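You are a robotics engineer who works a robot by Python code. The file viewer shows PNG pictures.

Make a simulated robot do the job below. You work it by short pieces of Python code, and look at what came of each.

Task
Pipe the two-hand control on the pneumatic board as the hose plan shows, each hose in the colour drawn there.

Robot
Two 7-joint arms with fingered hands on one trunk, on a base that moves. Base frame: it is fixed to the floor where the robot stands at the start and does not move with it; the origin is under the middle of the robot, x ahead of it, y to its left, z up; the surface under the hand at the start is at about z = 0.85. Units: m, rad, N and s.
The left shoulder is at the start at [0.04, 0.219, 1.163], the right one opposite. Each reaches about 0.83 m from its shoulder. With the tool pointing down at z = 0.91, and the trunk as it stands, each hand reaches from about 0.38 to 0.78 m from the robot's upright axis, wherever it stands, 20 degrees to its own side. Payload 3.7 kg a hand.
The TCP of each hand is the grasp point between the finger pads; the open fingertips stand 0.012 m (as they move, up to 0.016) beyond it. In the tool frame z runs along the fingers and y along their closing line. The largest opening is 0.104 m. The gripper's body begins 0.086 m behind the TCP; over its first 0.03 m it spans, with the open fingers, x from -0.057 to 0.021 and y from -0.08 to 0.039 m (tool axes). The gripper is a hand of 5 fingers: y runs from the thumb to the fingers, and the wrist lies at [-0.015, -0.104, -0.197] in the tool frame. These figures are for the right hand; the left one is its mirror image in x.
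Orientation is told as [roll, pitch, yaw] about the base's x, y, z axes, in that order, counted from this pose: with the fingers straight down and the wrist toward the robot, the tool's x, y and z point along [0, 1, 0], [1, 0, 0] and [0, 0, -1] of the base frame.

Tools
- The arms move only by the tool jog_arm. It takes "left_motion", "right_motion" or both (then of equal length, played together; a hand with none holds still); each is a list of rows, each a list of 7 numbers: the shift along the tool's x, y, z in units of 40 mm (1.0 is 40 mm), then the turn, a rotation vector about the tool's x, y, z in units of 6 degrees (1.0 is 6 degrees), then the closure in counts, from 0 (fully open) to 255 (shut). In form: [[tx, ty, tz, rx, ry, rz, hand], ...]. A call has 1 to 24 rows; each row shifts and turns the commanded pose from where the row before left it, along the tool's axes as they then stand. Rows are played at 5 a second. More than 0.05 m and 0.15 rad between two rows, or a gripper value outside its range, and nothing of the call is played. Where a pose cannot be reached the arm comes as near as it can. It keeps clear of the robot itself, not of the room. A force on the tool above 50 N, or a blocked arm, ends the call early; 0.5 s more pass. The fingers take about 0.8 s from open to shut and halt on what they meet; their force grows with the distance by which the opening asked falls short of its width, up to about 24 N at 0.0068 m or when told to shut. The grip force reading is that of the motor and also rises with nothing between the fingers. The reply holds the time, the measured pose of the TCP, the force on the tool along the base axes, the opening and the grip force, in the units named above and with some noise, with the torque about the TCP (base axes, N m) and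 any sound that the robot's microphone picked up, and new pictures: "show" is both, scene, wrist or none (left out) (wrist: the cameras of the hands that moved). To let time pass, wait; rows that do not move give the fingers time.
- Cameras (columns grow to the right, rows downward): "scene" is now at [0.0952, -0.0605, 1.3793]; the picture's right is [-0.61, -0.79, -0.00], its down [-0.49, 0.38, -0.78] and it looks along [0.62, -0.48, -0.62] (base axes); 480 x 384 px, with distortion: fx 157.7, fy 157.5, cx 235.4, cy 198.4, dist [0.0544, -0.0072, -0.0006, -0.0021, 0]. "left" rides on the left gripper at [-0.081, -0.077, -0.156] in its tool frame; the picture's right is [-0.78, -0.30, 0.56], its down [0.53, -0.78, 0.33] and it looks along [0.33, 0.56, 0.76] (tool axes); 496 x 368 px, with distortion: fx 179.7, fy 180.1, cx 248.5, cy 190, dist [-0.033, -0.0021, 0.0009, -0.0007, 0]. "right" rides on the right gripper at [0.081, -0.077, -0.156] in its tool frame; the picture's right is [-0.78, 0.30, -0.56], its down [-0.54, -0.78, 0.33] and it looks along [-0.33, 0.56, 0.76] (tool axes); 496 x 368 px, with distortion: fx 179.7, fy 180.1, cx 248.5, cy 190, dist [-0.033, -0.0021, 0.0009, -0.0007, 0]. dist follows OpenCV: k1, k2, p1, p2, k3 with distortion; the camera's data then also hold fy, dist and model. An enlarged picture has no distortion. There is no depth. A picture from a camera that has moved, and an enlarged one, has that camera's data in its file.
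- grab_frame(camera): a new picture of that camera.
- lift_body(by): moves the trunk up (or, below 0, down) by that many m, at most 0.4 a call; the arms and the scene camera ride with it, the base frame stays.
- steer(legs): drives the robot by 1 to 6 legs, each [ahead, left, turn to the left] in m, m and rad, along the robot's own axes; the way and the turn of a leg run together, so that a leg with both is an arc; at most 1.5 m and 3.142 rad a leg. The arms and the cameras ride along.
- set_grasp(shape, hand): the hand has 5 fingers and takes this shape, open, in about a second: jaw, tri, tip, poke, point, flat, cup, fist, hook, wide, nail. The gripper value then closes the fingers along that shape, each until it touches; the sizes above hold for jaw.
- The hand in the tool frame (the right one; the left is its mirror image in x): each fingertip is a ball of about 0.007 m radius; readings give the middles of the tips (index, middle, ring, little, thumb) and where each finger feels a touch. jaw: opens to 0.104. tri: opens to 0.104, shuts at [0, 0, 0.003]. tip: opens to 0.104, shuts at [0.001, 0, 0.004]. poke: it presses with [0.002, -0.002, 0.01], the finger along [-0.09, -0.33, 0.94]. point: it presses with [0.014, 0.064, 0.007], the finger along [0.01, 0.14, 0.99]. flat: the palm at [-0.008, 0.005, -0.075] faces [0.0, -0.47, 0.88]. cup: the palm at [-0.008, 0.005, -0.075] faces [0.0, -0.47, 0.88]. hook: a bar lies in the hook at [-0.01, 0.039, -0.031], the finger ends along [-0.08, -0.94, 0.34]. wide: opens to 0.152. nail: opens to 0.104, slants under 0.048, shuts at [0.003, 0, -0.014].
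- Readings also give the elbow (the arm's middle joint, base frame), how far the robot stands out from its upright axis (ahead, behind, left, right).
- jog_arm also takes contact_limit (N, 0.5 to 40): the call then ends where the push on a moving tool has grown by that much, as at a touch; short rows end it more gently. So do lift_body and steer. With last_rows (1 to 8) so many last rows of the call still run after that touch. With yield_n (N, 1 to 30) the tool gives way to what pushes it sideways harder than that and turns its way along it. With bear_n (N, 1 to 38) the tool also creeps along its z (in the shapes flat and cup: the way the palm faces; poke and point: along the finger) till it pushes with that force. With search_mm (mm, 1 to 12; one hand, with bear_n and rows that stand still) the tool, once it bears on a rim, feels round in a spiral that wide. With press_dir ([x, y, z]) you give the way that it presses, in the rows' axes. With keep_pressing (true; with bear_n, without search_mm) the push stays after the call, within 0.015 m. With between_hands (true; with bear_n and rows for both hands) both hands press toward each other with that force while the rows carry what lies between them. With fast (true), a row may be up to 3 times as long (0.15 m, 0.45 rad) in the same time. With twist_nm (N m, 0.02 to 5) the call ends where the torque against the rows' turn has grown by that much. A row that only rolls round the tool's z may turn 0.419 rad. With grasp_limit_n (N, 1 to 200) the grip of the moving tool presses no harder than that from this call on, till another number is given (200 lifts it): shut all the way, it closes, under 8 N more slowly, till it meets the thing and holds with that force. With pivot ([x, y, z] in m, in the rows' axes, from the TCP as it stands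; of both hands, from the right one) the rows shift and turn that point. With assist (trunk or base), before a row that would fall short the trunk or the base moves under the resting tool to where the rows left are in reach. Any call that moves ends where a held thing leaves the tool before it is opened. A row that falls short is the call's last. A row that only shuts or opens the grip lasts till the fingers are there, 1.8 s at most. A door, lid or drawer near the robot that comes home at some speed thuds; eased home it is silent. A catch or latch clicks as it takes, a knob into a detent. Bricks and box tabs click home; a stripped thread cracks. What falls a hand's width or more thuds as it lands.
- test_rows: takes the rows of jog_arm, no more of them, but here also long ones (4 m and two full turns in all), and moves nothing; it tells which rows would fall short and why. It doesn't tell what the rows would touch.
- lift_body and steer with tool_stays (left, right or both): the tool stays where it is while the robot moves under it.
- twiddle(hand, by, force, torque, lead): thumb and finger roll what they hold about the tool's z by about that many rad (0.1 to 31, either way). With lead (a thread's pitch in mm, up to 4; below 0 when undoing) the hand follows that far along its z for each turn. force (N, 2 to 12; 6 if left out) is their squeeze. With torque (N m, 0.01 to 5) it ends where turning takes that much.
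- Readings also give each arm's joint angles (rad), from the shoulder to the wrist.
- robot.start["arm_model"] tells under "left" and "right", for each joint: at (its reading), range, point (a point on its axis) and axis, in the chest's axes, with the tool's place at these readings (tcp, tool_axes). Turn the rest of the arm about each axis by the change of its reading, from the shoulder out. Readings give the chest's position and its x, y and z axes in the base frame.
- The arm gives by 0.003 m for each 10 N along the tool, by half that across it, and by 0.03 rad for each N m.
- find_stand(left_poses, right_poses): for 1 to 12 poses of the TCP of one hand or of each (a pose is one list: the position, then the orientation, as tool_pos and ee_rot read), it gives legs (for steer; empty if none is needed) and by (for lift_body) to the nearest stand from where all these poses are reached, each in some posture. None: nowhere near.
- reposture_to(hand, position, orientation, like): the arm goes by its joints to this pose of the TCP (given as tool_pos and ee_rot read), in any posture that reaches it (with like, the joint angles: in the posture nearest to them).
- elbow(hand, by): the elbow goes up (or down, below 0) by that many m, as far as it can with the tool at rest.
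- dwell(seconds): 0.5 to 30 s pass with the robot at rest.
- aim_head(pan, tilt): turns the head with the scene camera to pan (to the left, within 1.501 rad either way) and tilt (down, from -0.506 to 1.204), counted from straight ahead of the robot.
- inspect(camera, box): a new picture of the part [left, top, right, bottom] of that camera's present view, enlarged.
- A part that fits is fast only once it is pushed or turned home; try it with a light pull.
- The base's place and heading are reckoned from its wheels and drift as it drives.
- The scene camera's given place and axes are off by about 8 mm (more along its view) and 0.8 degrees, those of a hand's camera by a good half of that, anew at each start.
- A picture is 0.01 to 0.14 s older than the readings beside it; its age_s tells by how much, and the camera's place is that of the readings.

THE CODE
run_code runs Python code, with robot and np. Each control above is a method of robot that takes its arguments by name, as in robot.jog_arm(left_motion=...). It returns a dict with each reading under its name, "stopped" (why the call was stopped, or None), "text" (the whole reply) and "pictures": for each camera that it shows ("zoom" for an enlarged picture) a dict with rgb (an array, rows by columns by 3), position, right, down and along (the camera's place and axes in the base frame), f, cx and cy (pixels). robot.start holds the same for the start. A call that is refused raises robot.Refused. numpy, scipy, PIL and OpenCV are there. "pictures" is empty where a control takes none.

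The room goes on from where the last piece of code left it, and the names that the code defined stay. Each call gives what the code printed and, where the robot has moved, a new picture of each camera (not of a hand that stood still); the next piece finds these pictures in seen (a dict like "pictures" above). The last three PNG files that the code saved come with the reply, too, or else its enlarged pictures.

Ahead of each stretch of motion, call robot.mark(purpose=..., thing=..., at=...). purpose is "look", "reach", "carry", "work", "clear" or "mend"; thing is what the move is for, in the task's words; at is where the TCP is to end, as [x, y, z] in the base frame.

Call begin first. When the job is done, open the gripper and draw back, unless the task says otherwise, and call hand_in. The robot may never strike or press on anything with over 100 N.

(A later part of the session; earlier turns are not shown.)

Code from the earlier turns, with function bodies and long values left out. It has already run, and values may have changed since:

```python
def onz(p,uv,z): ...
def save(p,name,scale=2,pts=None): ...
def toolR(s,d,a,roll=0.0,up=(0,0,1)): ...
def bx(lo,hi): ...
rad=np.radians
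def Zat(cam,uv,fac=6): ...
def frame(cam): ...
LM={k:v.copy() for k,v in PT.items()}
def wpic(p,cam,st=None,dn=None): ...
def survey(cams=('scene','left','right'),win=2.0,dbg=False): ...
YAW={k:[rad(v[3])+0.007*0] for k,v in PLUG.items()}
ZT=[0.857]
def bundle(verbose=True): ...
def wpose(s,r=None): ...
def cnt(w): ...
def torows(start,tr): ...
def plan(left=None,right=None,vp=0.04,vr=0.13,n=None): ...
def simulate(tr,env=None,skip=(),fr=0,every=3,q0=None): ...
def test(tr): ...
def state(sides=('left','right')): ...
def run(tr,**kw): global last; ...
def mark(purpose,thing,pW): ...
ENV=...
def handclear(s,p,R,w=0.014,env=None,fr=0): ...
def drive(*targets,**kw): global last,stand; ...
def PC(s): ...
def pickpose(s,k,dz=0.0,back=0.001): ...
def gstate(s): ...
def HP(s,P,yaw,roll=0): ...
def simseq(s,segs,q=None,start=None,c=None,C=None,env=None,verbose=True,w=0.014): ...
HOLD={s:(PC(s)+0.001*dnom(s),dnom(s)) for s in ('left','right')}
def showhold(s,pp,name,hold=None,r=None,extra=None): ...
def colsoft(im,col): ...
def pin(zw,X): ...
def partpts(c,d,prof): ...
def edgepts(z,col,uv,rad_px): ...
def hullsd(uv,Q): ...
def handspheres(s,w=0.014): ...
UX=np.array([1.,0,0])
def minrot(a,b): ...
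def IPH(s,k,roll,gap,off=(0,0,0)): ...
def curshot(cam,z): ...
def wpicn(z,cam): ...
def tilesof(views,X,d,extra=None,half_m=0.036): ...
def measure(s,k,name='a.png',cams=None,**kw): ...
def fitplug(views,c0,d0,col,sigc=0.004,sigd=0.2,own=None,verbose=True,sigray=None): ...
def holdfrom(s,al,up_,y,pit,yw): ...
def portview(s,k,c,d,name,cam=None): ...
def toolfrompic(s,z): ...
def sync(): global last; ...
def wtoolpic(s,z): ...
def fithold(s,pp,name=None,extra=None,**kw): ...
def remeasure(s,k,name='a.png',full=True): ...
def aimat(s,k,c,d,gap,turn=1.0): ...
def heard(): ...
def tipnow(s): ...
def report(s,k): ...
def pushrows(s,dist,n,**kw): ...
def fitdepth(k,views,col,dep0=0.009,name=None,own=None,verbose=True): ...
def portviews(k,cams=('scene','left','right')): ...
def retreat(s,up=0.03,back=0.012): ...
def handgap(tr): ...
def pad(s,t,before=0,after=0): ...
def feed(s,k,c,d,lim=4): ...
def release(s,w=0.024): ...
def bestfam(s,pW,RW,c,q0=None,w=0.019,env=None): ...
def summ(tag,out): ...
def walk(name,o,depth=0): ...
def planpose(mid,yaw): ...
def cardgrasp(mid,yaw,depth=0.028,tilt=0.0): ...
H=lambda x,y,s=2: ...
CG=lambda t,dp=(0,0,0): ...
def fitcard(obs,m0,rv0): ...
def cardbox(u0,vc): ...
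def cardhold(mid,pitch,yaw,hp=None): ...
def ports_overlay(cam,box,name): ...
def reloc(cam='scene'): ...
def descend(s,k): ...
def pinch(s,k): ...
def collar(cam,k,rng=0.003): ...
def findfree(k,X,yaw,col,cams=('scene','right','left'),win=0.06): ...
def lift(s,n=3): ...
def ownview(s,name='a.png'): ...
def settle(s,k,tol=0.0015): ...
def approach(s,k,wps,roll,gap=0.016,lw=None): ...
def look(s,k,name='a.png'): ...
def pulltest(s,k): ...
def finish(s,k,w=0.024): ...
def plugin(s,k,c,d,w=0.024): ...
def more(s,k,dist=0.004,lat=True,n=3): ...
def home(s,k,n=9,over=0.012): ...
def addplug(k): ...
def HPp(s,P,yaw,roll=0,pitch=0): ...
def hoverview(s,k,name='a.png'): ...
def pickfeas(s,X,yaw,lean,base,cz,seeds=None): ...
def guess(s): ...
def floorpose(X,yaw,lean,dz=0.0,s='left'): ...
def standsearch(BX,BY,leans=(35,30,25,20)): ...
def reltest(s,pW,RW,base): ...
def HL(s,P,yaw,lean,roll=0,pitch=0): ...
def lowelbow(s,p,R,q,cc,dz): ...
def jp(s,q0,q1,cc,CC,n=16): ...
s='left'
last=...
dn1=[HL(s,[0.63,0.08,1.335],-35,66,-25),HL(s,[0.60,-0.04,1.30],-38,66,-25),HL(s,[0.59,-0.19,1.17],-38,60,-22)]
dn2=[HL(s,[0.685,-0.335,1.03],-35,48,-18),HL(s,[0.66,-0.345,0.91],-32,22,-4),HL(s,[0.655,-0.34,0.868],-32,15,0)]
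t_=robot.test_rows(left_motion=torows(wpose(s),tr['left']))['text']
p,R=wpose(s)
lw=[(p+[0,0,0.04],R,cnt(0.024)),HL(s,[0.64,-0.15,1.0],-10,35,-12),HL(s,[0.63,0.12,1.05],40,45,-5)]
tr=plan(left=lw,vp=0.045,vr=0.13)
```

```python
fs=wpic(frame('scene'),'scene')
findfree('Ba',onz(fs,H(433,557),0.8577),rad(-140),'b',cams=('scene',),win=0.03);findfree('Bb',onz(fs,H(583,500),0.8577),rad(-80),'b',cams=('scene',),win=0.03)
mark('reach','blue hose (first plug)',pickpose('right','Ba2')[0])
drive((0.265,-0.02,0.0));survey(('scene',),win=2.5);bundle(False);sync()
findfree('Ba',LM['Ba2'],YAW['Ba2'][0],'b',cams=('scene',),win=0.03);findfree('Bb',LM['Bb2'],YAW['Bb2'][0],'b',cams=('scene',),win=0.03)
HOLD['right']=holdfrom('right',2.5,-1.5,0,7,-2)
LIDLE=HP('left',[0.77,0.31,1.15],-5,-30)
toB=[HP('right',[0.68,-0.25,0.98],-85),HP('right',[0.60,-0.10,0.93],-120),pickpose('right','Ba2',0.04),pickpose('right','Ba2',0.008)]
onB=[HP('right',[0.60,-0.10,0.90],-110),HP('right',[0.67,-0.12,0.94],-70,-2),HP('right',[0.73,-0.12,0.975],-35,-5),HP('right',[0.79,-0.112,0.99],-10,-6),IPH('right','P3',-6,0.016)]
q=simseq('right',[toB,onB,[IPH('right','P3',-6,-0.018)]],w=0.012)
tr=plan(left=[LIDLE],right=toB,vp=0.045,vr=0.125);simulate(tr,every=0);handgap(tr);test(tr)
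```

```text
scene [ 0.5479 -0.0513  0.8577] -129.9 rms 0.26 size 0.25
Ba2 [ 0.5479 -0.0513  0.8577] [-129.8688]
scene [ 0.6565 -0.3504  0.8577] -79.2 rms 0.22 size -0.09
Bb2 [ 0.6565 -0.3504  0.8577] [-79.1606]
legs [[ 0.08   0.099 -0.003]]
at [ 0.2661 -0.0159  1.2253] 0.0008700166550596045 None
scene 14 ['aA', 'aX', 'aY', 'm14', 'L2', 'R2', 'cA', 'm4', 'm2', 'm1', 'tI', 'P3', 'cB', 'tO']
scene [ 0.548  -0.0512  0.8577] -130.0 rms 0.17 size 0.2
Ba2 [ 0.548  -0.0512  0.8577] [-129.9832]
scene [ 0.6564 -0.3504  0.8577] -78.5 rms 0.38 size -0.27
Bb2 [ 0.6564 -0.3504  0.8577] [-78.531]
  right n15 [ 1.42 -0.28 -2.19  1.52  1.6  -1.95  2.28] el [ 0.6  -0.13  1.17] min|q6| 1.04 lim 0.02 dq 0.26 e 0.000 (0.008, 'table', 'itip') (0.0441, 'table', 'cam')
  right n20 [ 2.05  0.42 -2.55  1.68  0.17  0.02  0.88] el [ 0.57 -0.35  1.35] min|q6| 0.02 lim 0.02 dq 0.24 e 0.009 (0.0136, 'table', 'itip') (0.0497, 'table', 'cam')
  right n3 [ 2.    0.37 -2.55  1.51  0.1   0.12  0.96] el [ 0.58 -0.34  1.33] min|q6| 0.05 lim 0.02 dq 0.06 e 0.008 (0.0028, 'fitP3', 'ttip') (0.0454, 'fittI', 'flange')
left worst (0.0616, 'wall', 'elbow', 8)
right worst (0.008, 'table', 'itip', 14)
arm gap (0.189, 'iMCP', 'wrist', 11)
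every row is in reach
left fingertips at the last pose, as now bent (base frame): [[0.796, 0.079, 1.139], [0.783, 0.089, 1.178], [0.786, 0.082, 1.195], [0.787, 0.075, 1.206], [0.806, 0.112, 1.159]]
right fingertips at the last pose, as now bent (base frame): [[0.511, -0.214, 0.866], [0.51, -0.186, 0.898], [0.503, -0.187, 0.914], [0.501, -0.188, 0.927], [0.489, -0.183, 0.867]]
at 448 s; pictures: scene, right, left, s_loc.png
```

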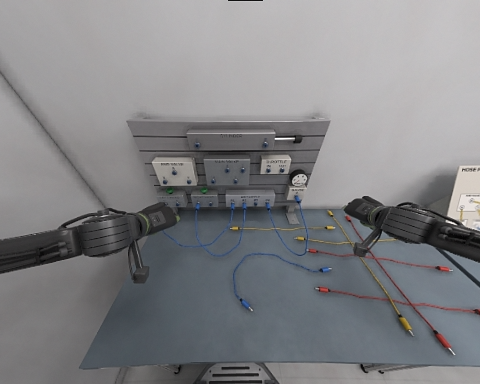

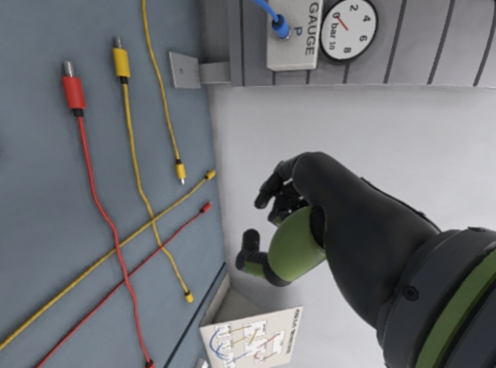

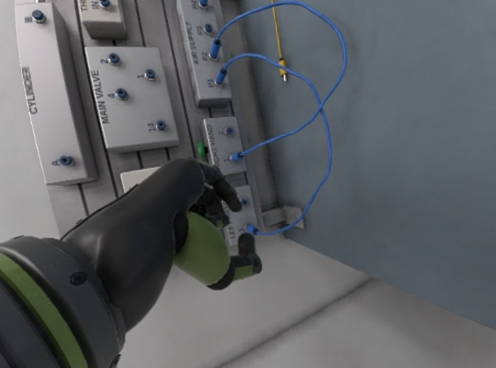

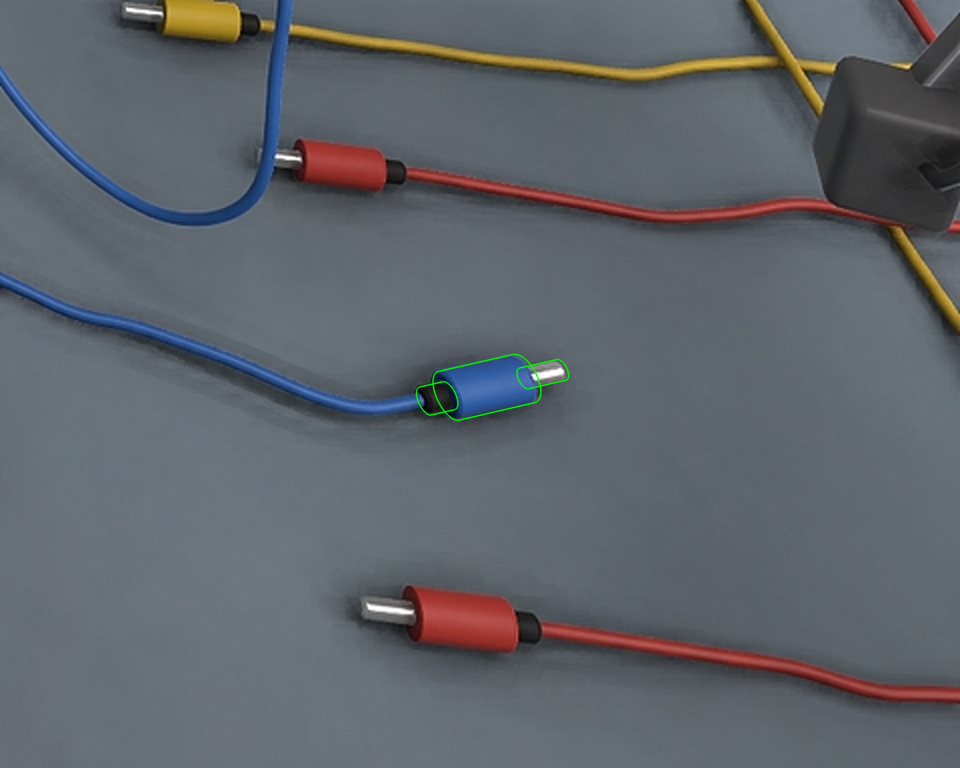

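```python
s='right';run(tr,grasp_limit_n=10);ok=settle(s,'Ba2');hoverview(s,'Ba2')
if ok:
    descend(s,'Ba2');pinch(s,'Ba2');mark('carry','blue hose to AIR SUPPLY P3',IPH(s,'P3',-6,-0.013)[0]);lift(s,2);guess(s);ownview(s,'b.png')
```

```text
hover error mm [ 0.4  0.5 -0.8]
STOPPED stopped in row 4 (right hand): the force on the tool changed by as much as was asked; the commanded pose now lies on the row's line, as far along as the tool got
z of pinch 0.8588429789525589 F [0.1 0.8 0.5]
454.4 right gf 10.1 w 0.0108 tips [0.0039, 0.0109, -0.0144] [0.0032, -0.0142, -0.0161] touch [[0.0054, 0.0064, -0.0084], None, None, None, [0.0029, -0.0079, -0.0148]]
455.3 right gf 5.2 w 0.0082 tips [0.0027, 0.0109, -0.0131] [0.0038, -0.0139, -0.0156] touch [[0.0018, 0.0063, -0.0121], None, None, None, [0.0012, -0.0083, -0.0124]]
at 455 s; pictures: scene, right, left, a.png, b.png
```

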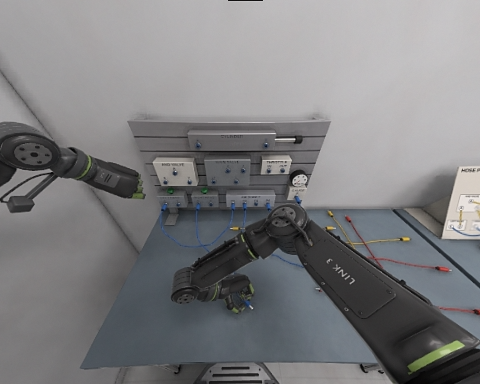

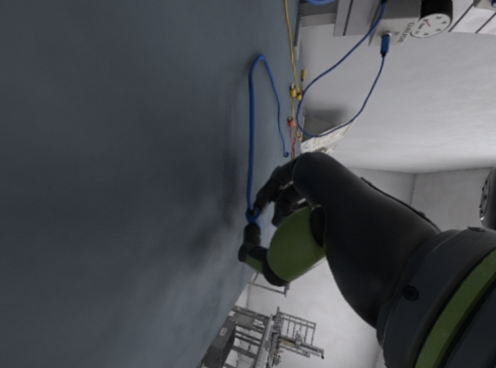

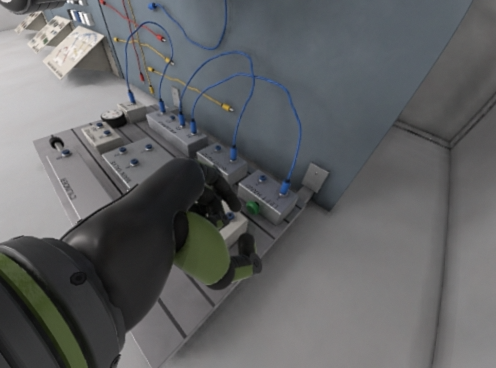

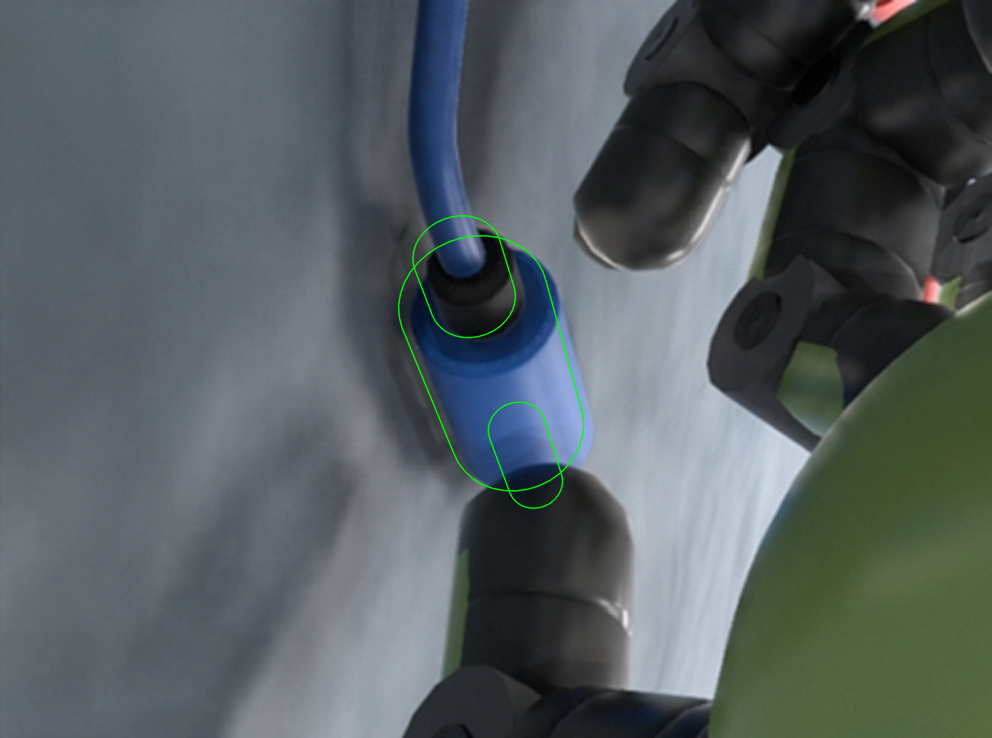

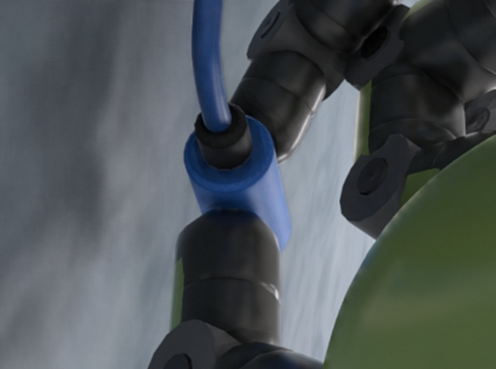

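```python
tr=approach(s,'P3',[HP(s,[0.60,-0.09,0.90],-110),HP(s,[0.67,-0.11,0.95],-70,-3),HP(s,[0.73,-0.115,0.99],-35,-7),HP(s,[0.79,-0.111,0.998],-8,-8)],-7);run(tr);state((s,));c_,d_=look(s,'P3');save(frame('scene'),'c.png',2)
```

```text
right worst (0.0162, 'reP2', 'iDIP', 23)
arm gap (0.22, 'iPIP', 'wrist', 0)
right p [ 0.8382 -0.1123  0.9784] d [ 0.9942  0.0114 -0.1074] F [-0.1  0.6 -0.3] w 0.0083 gf 5.9 
   q [ 2.05  0.43 -2.54  1.7   1.06 -0.03 -0.03] el [ 0.572 -0.355  1.346] (0.0787, 'fittI', 'flange')
t 461.1 chest [ 0.2642 -0.0173  1.2244] stopped None {'right_touch': [[0.0, 0.0058, -0.0112], None, None, None, [0.0024, -0.0075, -0.0119]]}
scene 13 ['aA', 'aX', 'aY', 'm14', 'L2', 'R2', 'cA', 'm4', 'm2', 'm1', 'tI', 'cB', 'tO']
left 10 ['cB', 'tI', 'tO', 'm4', 'm2', 'm1', 'P3', 'aX', 'R2', 'L2']
right 8 ['P3', 'R2', 'L2', 'aA', 'aX', 'aY', 'm14', 'm4']
  fit sd mm [0.71 0.39 0.37] deg [0.5 0.3] offs [ 0.  -0.   0.1  0.   0.   0. ] inl [222, 0] [449, 18]
right hold: along 2.7 up -1.6 y 1.3 mm; pitch up 3.4, toward fingers -3.4 deg tip [ 0.8579 -0.1116  0.9841] dir [ 0.9984 -0.0386 -0.0411]
port - tip (mm) [17.2  2.   1.3] tilt deg [-2.2 -2.4]
collar right P3 score 0.89 offset mm [ 0.3 -0.1]
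port - tip [17.2  2.3  1.2]
at 461 s; pictures: scene, right, a.png, b.png, c.png
```

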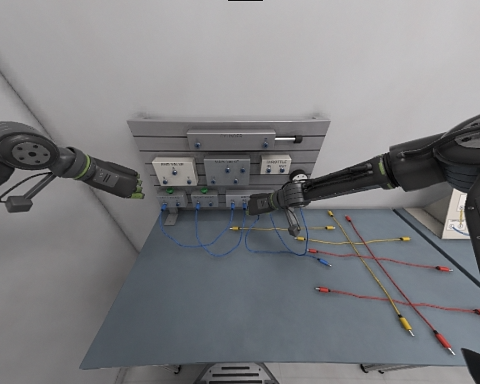

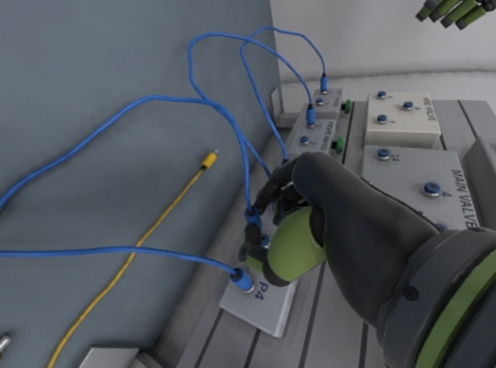

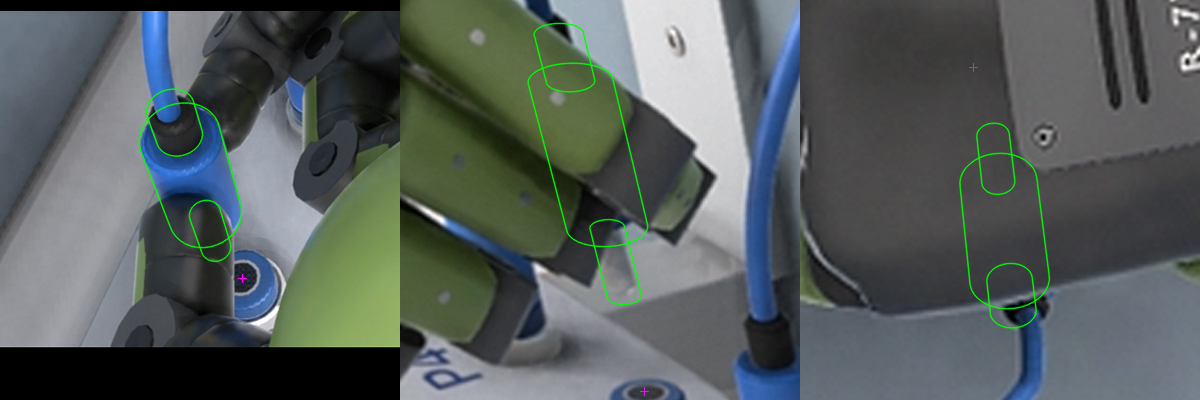

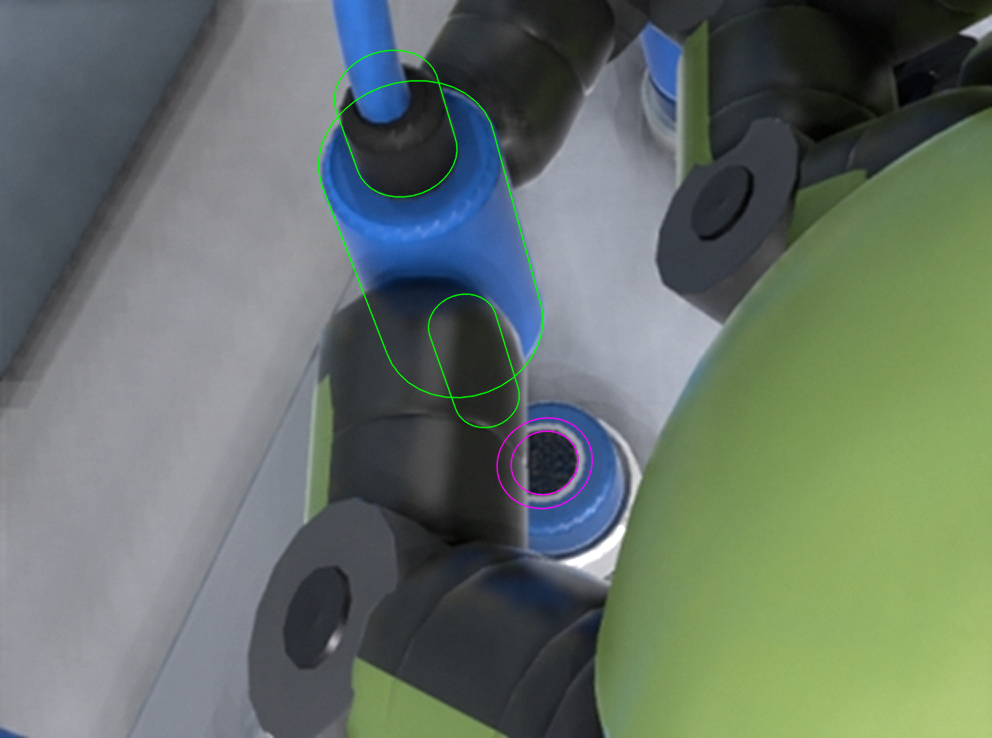

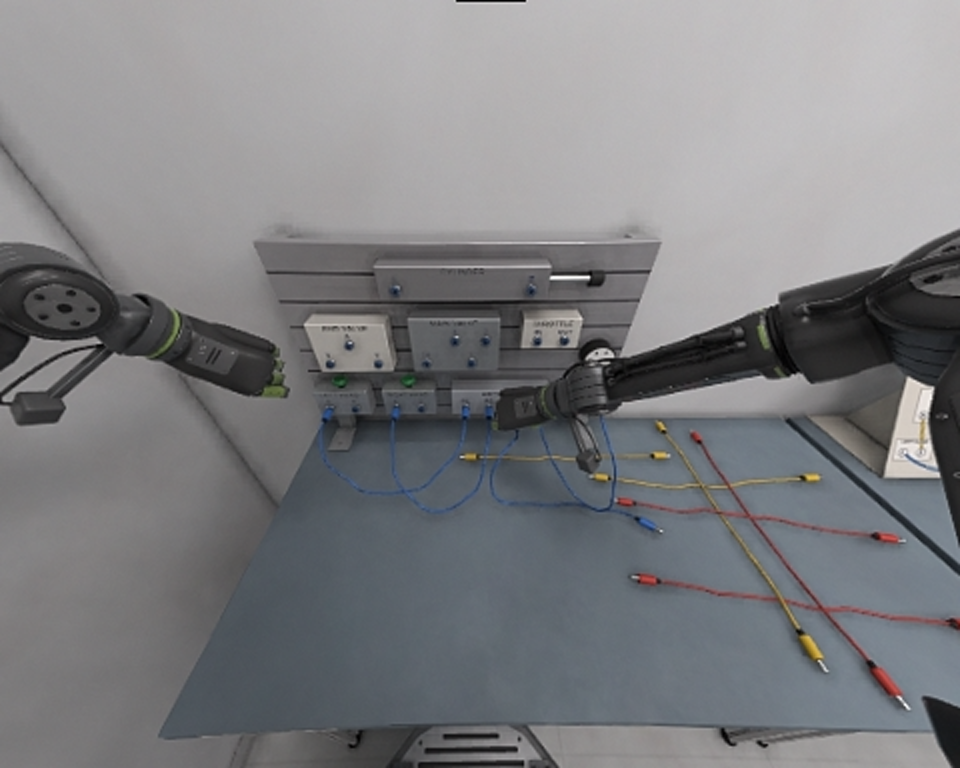

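```python
last=robot.elbow(hand=s,by=-0.13);state((s,));c_,d_=look(s,'P3');save(Zat('scene',(295,252),6),'c.png',2)
```

```text
right p [ 0.8376 -0.1136  0.9783] d [ 0.9939  0.0232 -0.1075] F [-0.1  0.7 -0.5] w 0.0088 gf 5.5 
   q [ 1.59  0.71 -1.82  1.7   1.35 -0.54 -0.75] el [ 0.557 -0.427  1.223] (0.0786, 'fittI', 'flange')
t 463.0 chest [ 0.2644 -0.0184  1.221 ] stopped None {'right_touch': [[0.0021, 0.0053, -0.0113], None, None, None, [0.0017, -0.008, -0.0117]]}
scene 13 ['aA', 'aX', 'aY', 'm14', 'L2', 'R2', 'cA', 'm4', 'm2', 'm1', 'tI', 'cB', 'tO']
left 10 ['cB', 'tI', 'tO', 'm4', 'm2', 'm1', 'P3', 'aX', 'R2', 'L2']
right 8 ['P3', 'R2', 'L2', 'aA', 'aX', 'aY', 'm14', 'm4']
  fit sd mm [0.72 0.4  0.38] deg [0.5 0.3] offs [ 0.  -0.   0.1  0.   0.   0. ] inl [218, 0] [451, 20]
right hold: along 2.5 up -1.6 y 1.3 mm; pitch up 3.6, toward fingers -3.4 deg tip [ 0.8569 -0.1127  0.9842] dir [ 0.9987 -0.0307 -0.0408]
port - tip (mm) [18.2  3.1  1.2] tilt deg [-1.8 -2.3]
collar right P3 score 0.90 offset mm [-0.  -0.1]
port - tip [18.2  3.1  1.1]
at 463 s; pictures: scene, a.png, b.png, c.png
```

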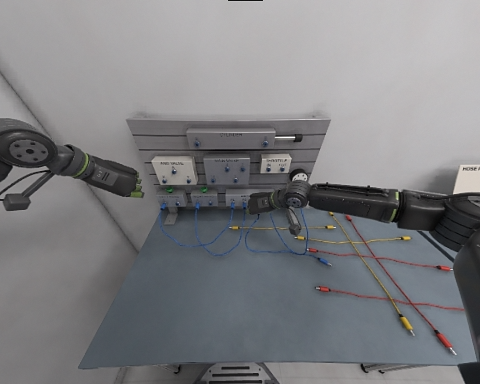

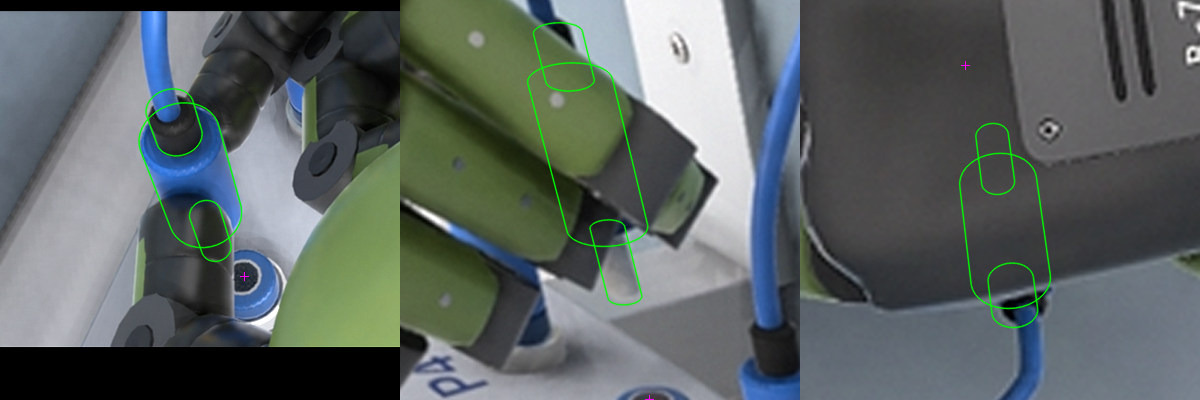

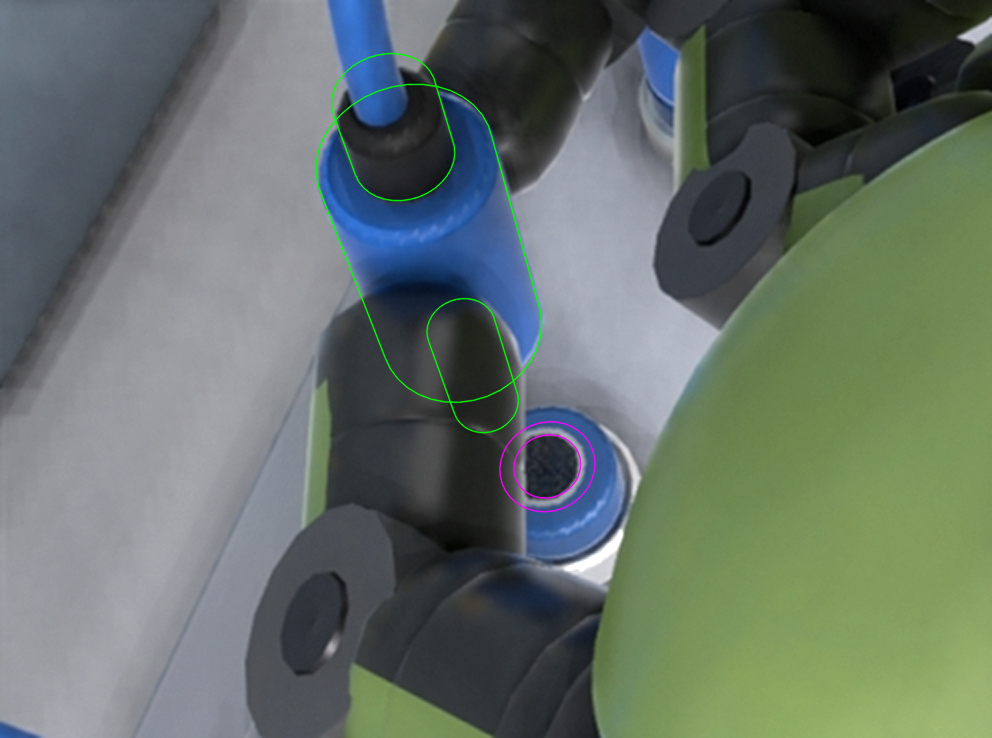

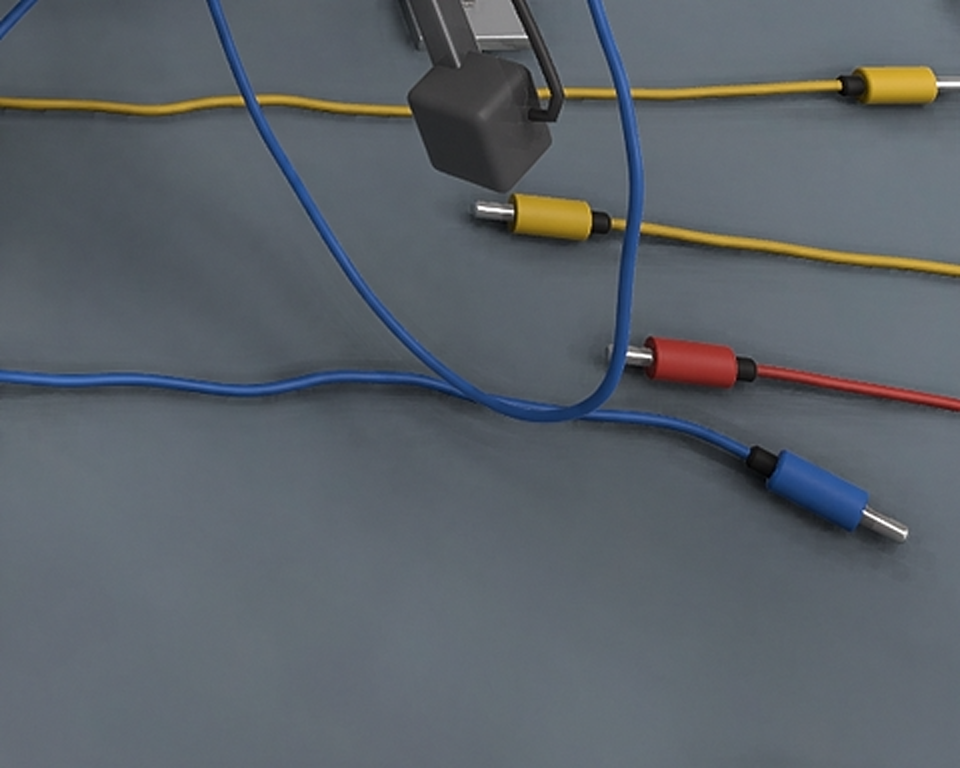

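```python
ok=plugin(s,'P3',c_,d_,w=0.017);print(ok);state((s,))
fitdepth('P3',portviews('P3'),'b',name='a.png')
```

```text
STOPPED stopped in row 10 (right hand): the force on the tool changed by as much as was asked; the commanded pose now lies on the row's line, as far along as the tool got
t 465.8 depth 6.8 lat [-0.1  1.4] F [-2.3 -1.9  0.1] gf 10.3 [] stopped in row 10 (right hand): the force on the tool changed by as much as was asked; the commanded pose now lies on the row's line, as far along as the tool got
t 467.9 depth 18.3 lat [ 0.3 -0.5] F [-14.6  -2.2   0.5] gf 24.1 ['heard: snap'] None
t 469.4 depth 14.9 lat [ 0.8 -0.8] F [ 1.3 -1.  -0.9] gf 16.6 [] None
t 470.3 depth 15.4 lat [0.4 0.5] F [ 4.8 -1.7  0.8] gf 24.3 [] None
471.4 right gf 0.0 w 0.0155 tips [0.0073, 0.0134, -0.0126] [0.0008, -0.0169, -0.0148] touch [[0.0106, 0.0476, -0.0258], None, None, None, None]
True
right p [ 0.8706 -0.1096  0.9786] d [ 0.9962  0.0505 -0.0715] F [ 1.  -1.   1.5] w 0.0155 gf 0.0 
   q [ 1.56  0.66 -1.78  1.57  1.46 -0.51 -0.94] el [ 0.566 -0.413  1.215] (0.0547, 'fittI', 'flange')
t 471.4 chest [ 0.2643 -0.0178  1.2213] stopped None {'right_touch': [[0.0106, 0.0476, -0.0258], None, None, None, None]}
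depth on axis mm 15.0
at 471 s; pictures: scene, right, a.png
```

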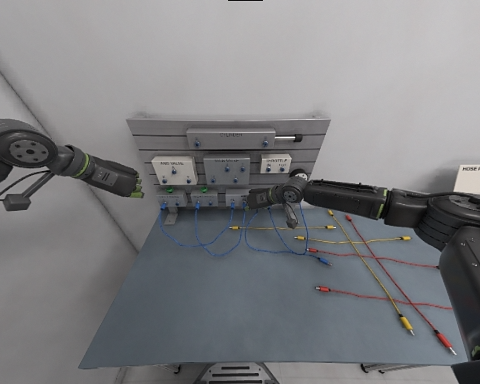

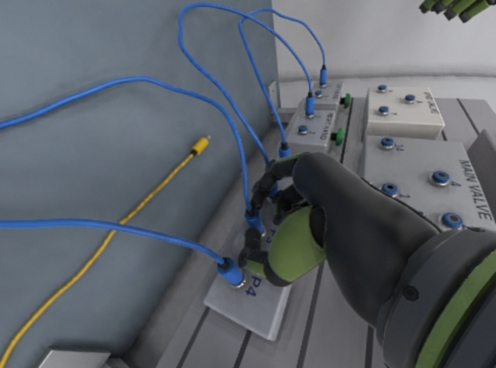

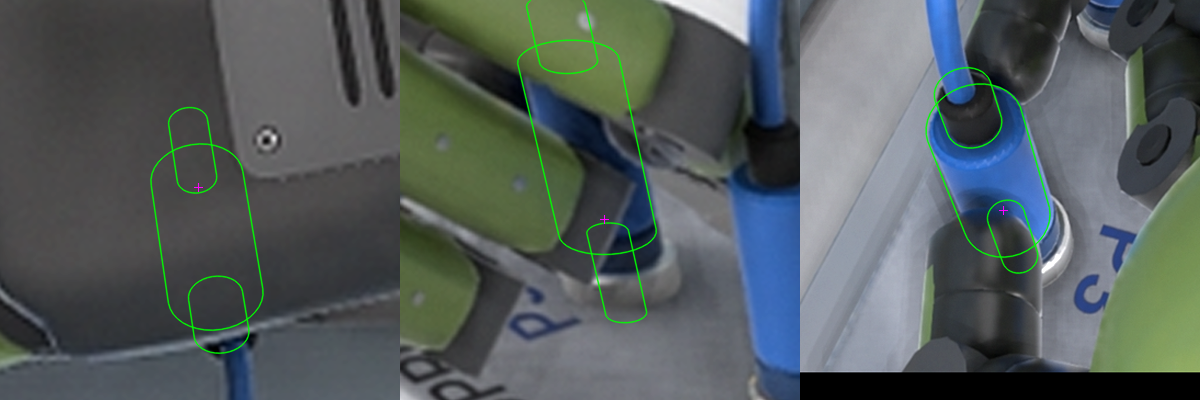

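```python
addplug('P3');fs=wpic(frame('scene'),'scene')
findfree('Bb',onz(fs,(323,262),0.8577),rad(-118),'b',cams=('scene',),win=0.03)
def clr(s,k,roll,lean,dep=0.016,w=0.012,extra=()):
    env={a:b for a,b in ENV.items() if a!='fit'+k}
    for e_ in extra:
        env['pl'+e_]=bx(LM[e_]+[-0.027,-0.0063,-0.0063],LM[e_]+[0,0.0063,0.0063]);env['re'+e_]=bx(LM[e_]+[-0.05,-0.004,-0.004],LM[e_]+[-0.027,0.004,0.004])
    p,R=HL(s,LM[k]+UX*(dep-0.026-0.0025),0,lean,roll);return handclear(s,p,R,w,env)
for s_,k_,ex in (('right','m1',()),('left','m1',())):
    for lean in (38,44): print(s_,k_,lean,[(r,)+clr(s_,k_,r,lean,extra=ex) for r in (-45,-30,-15,0,15,30)])
```

```text
scene [ 0.688  -0.3584  0.8577] -124.8 rms 0.15 size 0.24
Bb2 [ 0.688  -0.3584  0.8577] [-124.8472]
right m1 38 [(-45, -0.0051, 'fitm4', 'lDIP'), (-30, -0.0056, 'fitm4', 'lDIP'), (-15, -0.0065, 'fitm4', 'lPIP'), (0, -0.0032, 'fitm4', 'lPIP'), (15, -0.0046, 'fitm2', 'lDIP'), (30, -0.0056, 'fitm2', 'lDIP')]
right m1 44 [(-45, 0.0006, 'fitm4', 'lDIP'), (-30, 0.0004, 'fitm4', 'lDIP'), (-15, -0.0004, 'fitm4', 'lPIP'), (0, 0.0015, 'fitm4', 'lPIP'), (15, 0.0008, 'fitm2', 'lDIP'), (30, 0.0003, 'fitm2', 'lDIP')]
left m1 38 [(-45, -0.0027, 'fitm2', 'lDIP'), (-30, -0.0056, 'fitm2', 'lDIP'), (-15, -0.0065, 'fitm2', 'lPIP'), (0, -0.0048, 'fitm2', 'lPIP'), (15, -0.0018, 'fitm4', 'lDIP'), (30, -0.0056, 'fitm4', 'lDIP')]
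left m1 44 [(-45, 0.0021, 'fitm2', 'lDIP'), (-30, 0.0003, 'fitm2', 'lDIP'), (-15, -0.0003, 'fitm2', 'lPIP'), (0, 0.0006, 'fitm2', 'lPIP'), (15, 0.0024, 'fitm4', 'lDIP'), (30, 0.0004, 'fitm4', 'lDIP')]
at 471 s; pictures: s_loc.png
```

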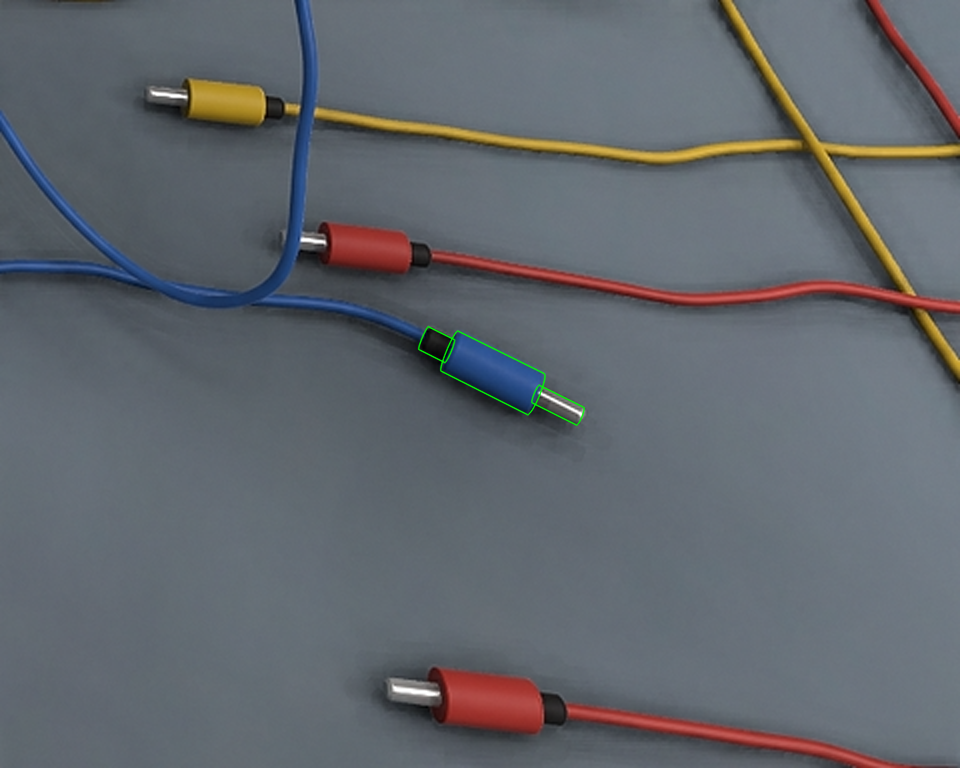

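```python
PICK={'left':[45,0.001],'right':[45,0.001]}
def pickpose(s,k,dz=0.0):
    lean,back=PICK[s];yaw=np.median(YAW[k]);d=np.array([np.cos(yaw),np.sin(yaw),0]);R=toolR(s,d,rad(lean))
    return np.r_[LM[k][:2],ZT[0]]-back*d-R@PC(s)+[0,0,dz],R
def tdown(s): a=rad(PICK[s][0]);return [float(np.sin(a))*(1 if s=='right' else -1),0.0,float(np.cos(a))]
def guess(s):
    f=last[s+'_fingertips'];y=((f[0][1]+f[4][1])/2+0.001)*1e3+1.2;HOLD[s]=holdfrom(s,1.5+PICK[s][1]*1e3,-1.5,y,45-PICK[s][0]+5,-3)
PICK[s]=[50,0.003];p,R=wpose(s)
toB=[(p+[-0.004,-0.001,0.012],R),(p+[-0.012,-0.002,0.04],R,cnt(0.02)),HP(s,[0.76,-0.17,1.05],-20,-5)+(cnt(0.024),),HP(s,[0.68,-0.31,1.0],-85),pickpose(s,'Bb2',0.06),pickpose(s,'Bb2',0.008)]
mark('reach','blue hose (other plug)',pickpose(s,'Bb2')[0])
tr=plan(right=toB,vp=0.04,vr=0.125);simulate(tr,every=4);test(tr)
```

```text
right 0 [ 1.59  0.68 -1.78  1.6   1.48 -0.54 -0.93] el [ 0.56 -0.42  1.22] e 0.0 (0.0057, 'plP3', 'itip')
  right 4 [ 1.67  0.94 -1.77  2.16  0.77 -0.87  0.  ] el [ 0.51 -0.48  1.24] e 0.0 (0.08, 'reP4', 'itip')
  right 8 [ 1.57  0.97 -1.76  2.33  0.49 -1.34  0.48] el [ 0.5  -0.49  1.22] e 0.0 (0.0985, 'reP4', 'iDIP')
  right 12 [ 1.48  0.95 -1.76  2.36  0.43 -1.74  0.83] el [ 0.5  -0.48  1.2 ] e 0.0 (0.0999, 'regP', 'iPIP')
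  right 16 [ 1.41  0.85 -1.81  2.16  0.52 -1.99  1.15] el [ 0.52 -0.46  1.18] e 0.001 (0.1002, 'regP', 'iPIP')
  right 20 [ 1.43  0.68 -1.99  1.76  0.81 -1.99  1.48] el [ 0.56 -0.42  1.18] e 0.0 (0.0516, 'table', 'itip')
  right 22 [ 1.35  0.63 -2.02  1.67  0.77 -1.92  1.51] el [ 0.56 -0.41  1.16] e 0.0 (0.0081, 'table', 'itip')
right worst (0.0057, 'plP3', 'itip', 0)
every row is in reach
right fingertips at the last pose, as now bent (base frame): [[0.572, -0.537, 0.861], [0.58, -0.508, 0.903], [0.575, -0.51, 0.92], [0.571, -0.512, 0.932], [0.55, -0.515, 0.867]]
at 471 s; pictures: scene
```

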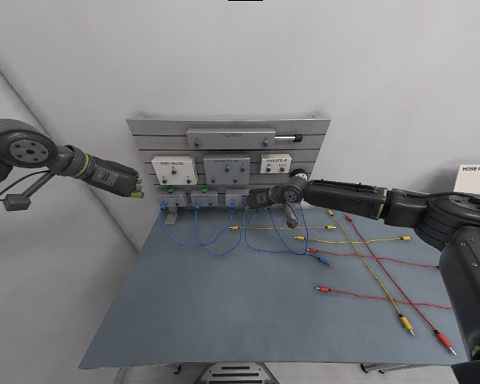

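```python
run(tr,grasp_limit_n=10);ok=settle(s,'Bb2');hoverview(s,'Bb2');fitdepth('P3',portviews('P3'),'b',name='b.png');state((s,))
```

```text
hover error mm [0.9 0.7 0.4]
depth on axis mm 13.5
right p [ 0.6831 -0.3668  0.8582] d [-0.5717 -0.8157  0.0882] F [ 0.4 -0.3 -0.4] w 0.0236 gf 0.0 
   q [ 1.42  0.6  -2.12  1.67  0.84 -1.88  1.57] el [ 0.57  -0.4    1.168] (0.0296, 'table', 'cam')
t 476.3 chest [ 0.264  -0.0179  1.2177] stopped None {}
at 476 s; pictures: scene, right, a.png, b.png
```

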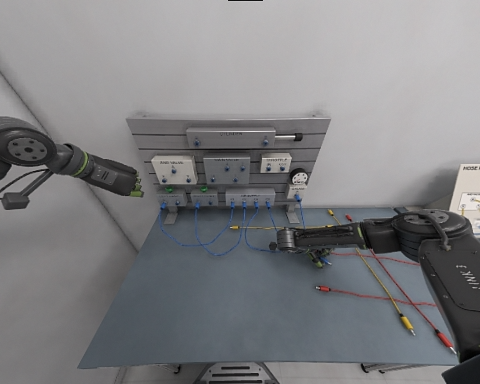

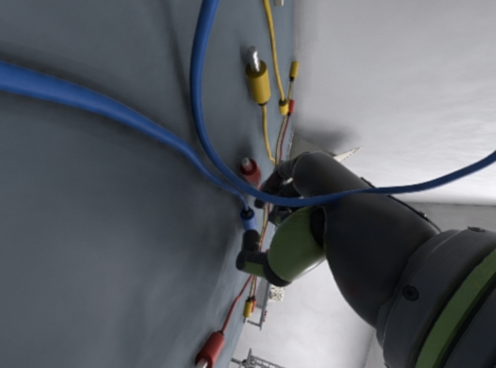

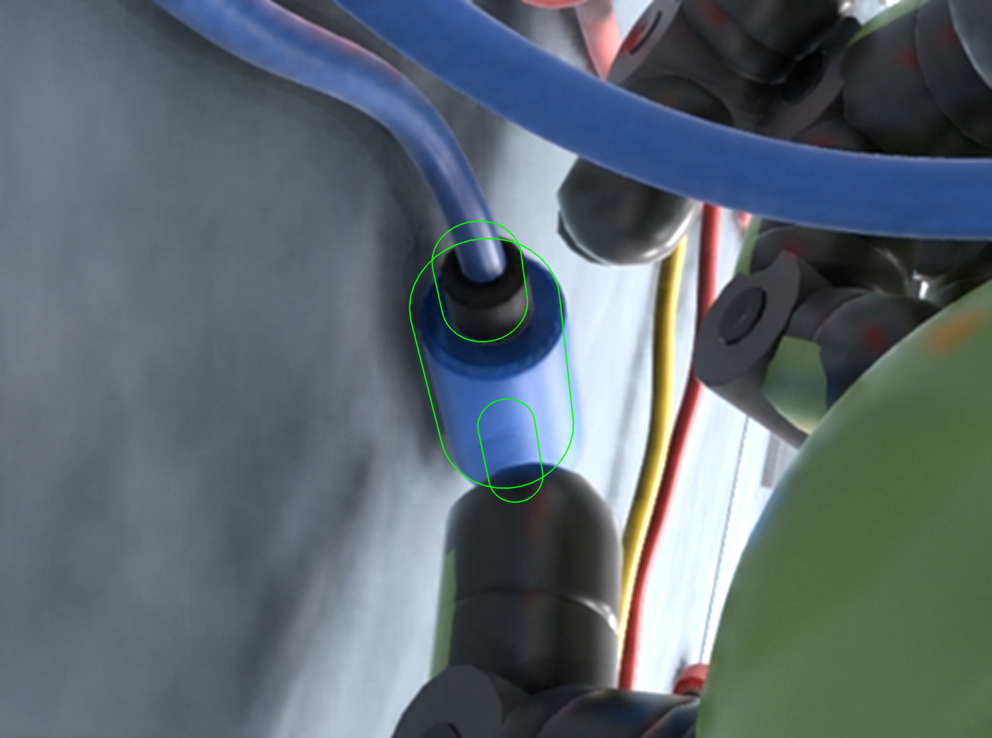

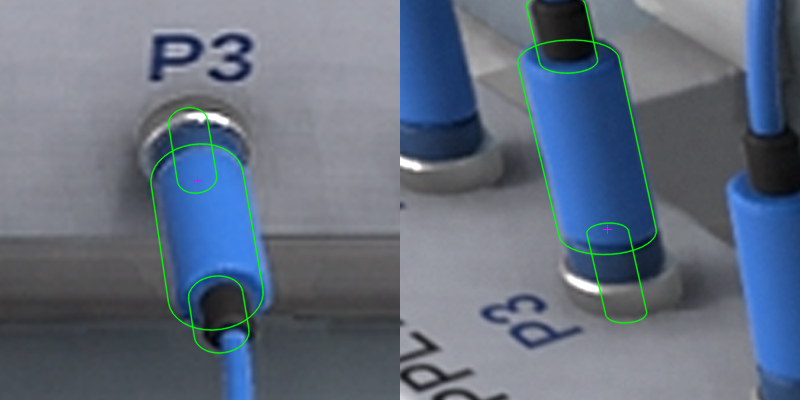

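```python
descend(s,'Bb2');pinch(s,'Bb2');mark('carry','blue hose to MAIN VALVE 1',IPH(s,'m1',-8,-0.013)[0]);lift(s,2);guess(s);ownview(s,'c.png')
wps=[HL(s,[0.62,-0.32,0.90],-112,50),HL(s,[0.61,-0.22,0.98],-80,48,-3),HL(s,[0.69,-0.10,1.07],-35,46,-6),HL(s,[0.78,-0.03,1.105],-6,45,-8)]
tr=approach(s,'m1',wps,-8)
if last[s+'_grip_width']>0.006:
    run(tr);state((s,));c_,d_=look(s,'m1');save(frame('scene'),'c.png',2)
```

```text
STOPPED stopped in row 4 (right hand): the force on the tool changed by as much as was asked; the commanded pose now lies on the row's line, as far along as the tool got
z of pinch 0.8588804430910948 F [-0.1 -0.5  0.5]
479.3 right gf 6.4 w 0.0094 tips [0.0024, 0.0109, -0.0139] [0.002, -0.0135, -0.0147] touch [[0.0035, 0.0064, -0.0094], None, None, None, [0.0018, -0.0087, -0.0145]]
480.3 right gf 5.5 w 0.0086 tips [0.0038, 0.011, -0.0127] [0.0032, -0.0136, -0.0148] touch [[0.0021, 0.006, -0.0122], None, None, None, [0.0021, -0.0084, -0.0146]]
right worst (0.0192, 'table', 'itip', 0)
arm gap (0.216, 'iPIP', 'iPIP', 21)
right p [ 0.8391 -0.0234  1.0951] d [ 0.9985  0.0537 -0.0034] F [-0.2 -1.2  0.3] w 0.0071 gf 5.4 
   q [ 2.11  0.39 -2.16  1.7   1.49 -0.39 -0.45] el [ 0.567 -0.34   1.363] (0.0866, 'fitm2', 'flange')
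t 486.6 chest [ 0.2655 -0.0171  1.2175] stopped None {'right_touch': [[0.0047, 0.005, -0.0126], None, None, None, [0.003, -0.0078, -0.014]]}
scene 8 ['aA', 'aX', 'aY', 'm14', 'L2', 'R2', 'cA', 'cB']
left 6 ['cB', 'm4', 'm1', 'aX', 'R2', 'L2']
right 6 ['R2', 'L2', 'aA', 'aY', 'aX', 'cA']
  fit sd mm [0.4  0.25 0.23] deg [0.4 0.3] offs [ 0.1  0.   0.1  0.2 -0.5  0.1  0.1  0.1 -0. ] inl [220, 23, 9] [432, 56, 44]
right hold: along 4.8 up -0.8 y 0.3 mm; pitch up 5.6, toward fingers -4.8 deg tip [ 0.8586 -0.0227  1.1058] dir [ 0.9943 -0.0157  0.1056]
port - tip (mm) [16.6  0.1 -3.5] tilt deg [-0.9  6. ]
collar right m1 score 0.29 offset mm [0.1 0.3]
port - tip [16.6  0.1 -3.5]
at 487 s; pictures: scene, right, a.png, b.png, c.png
```

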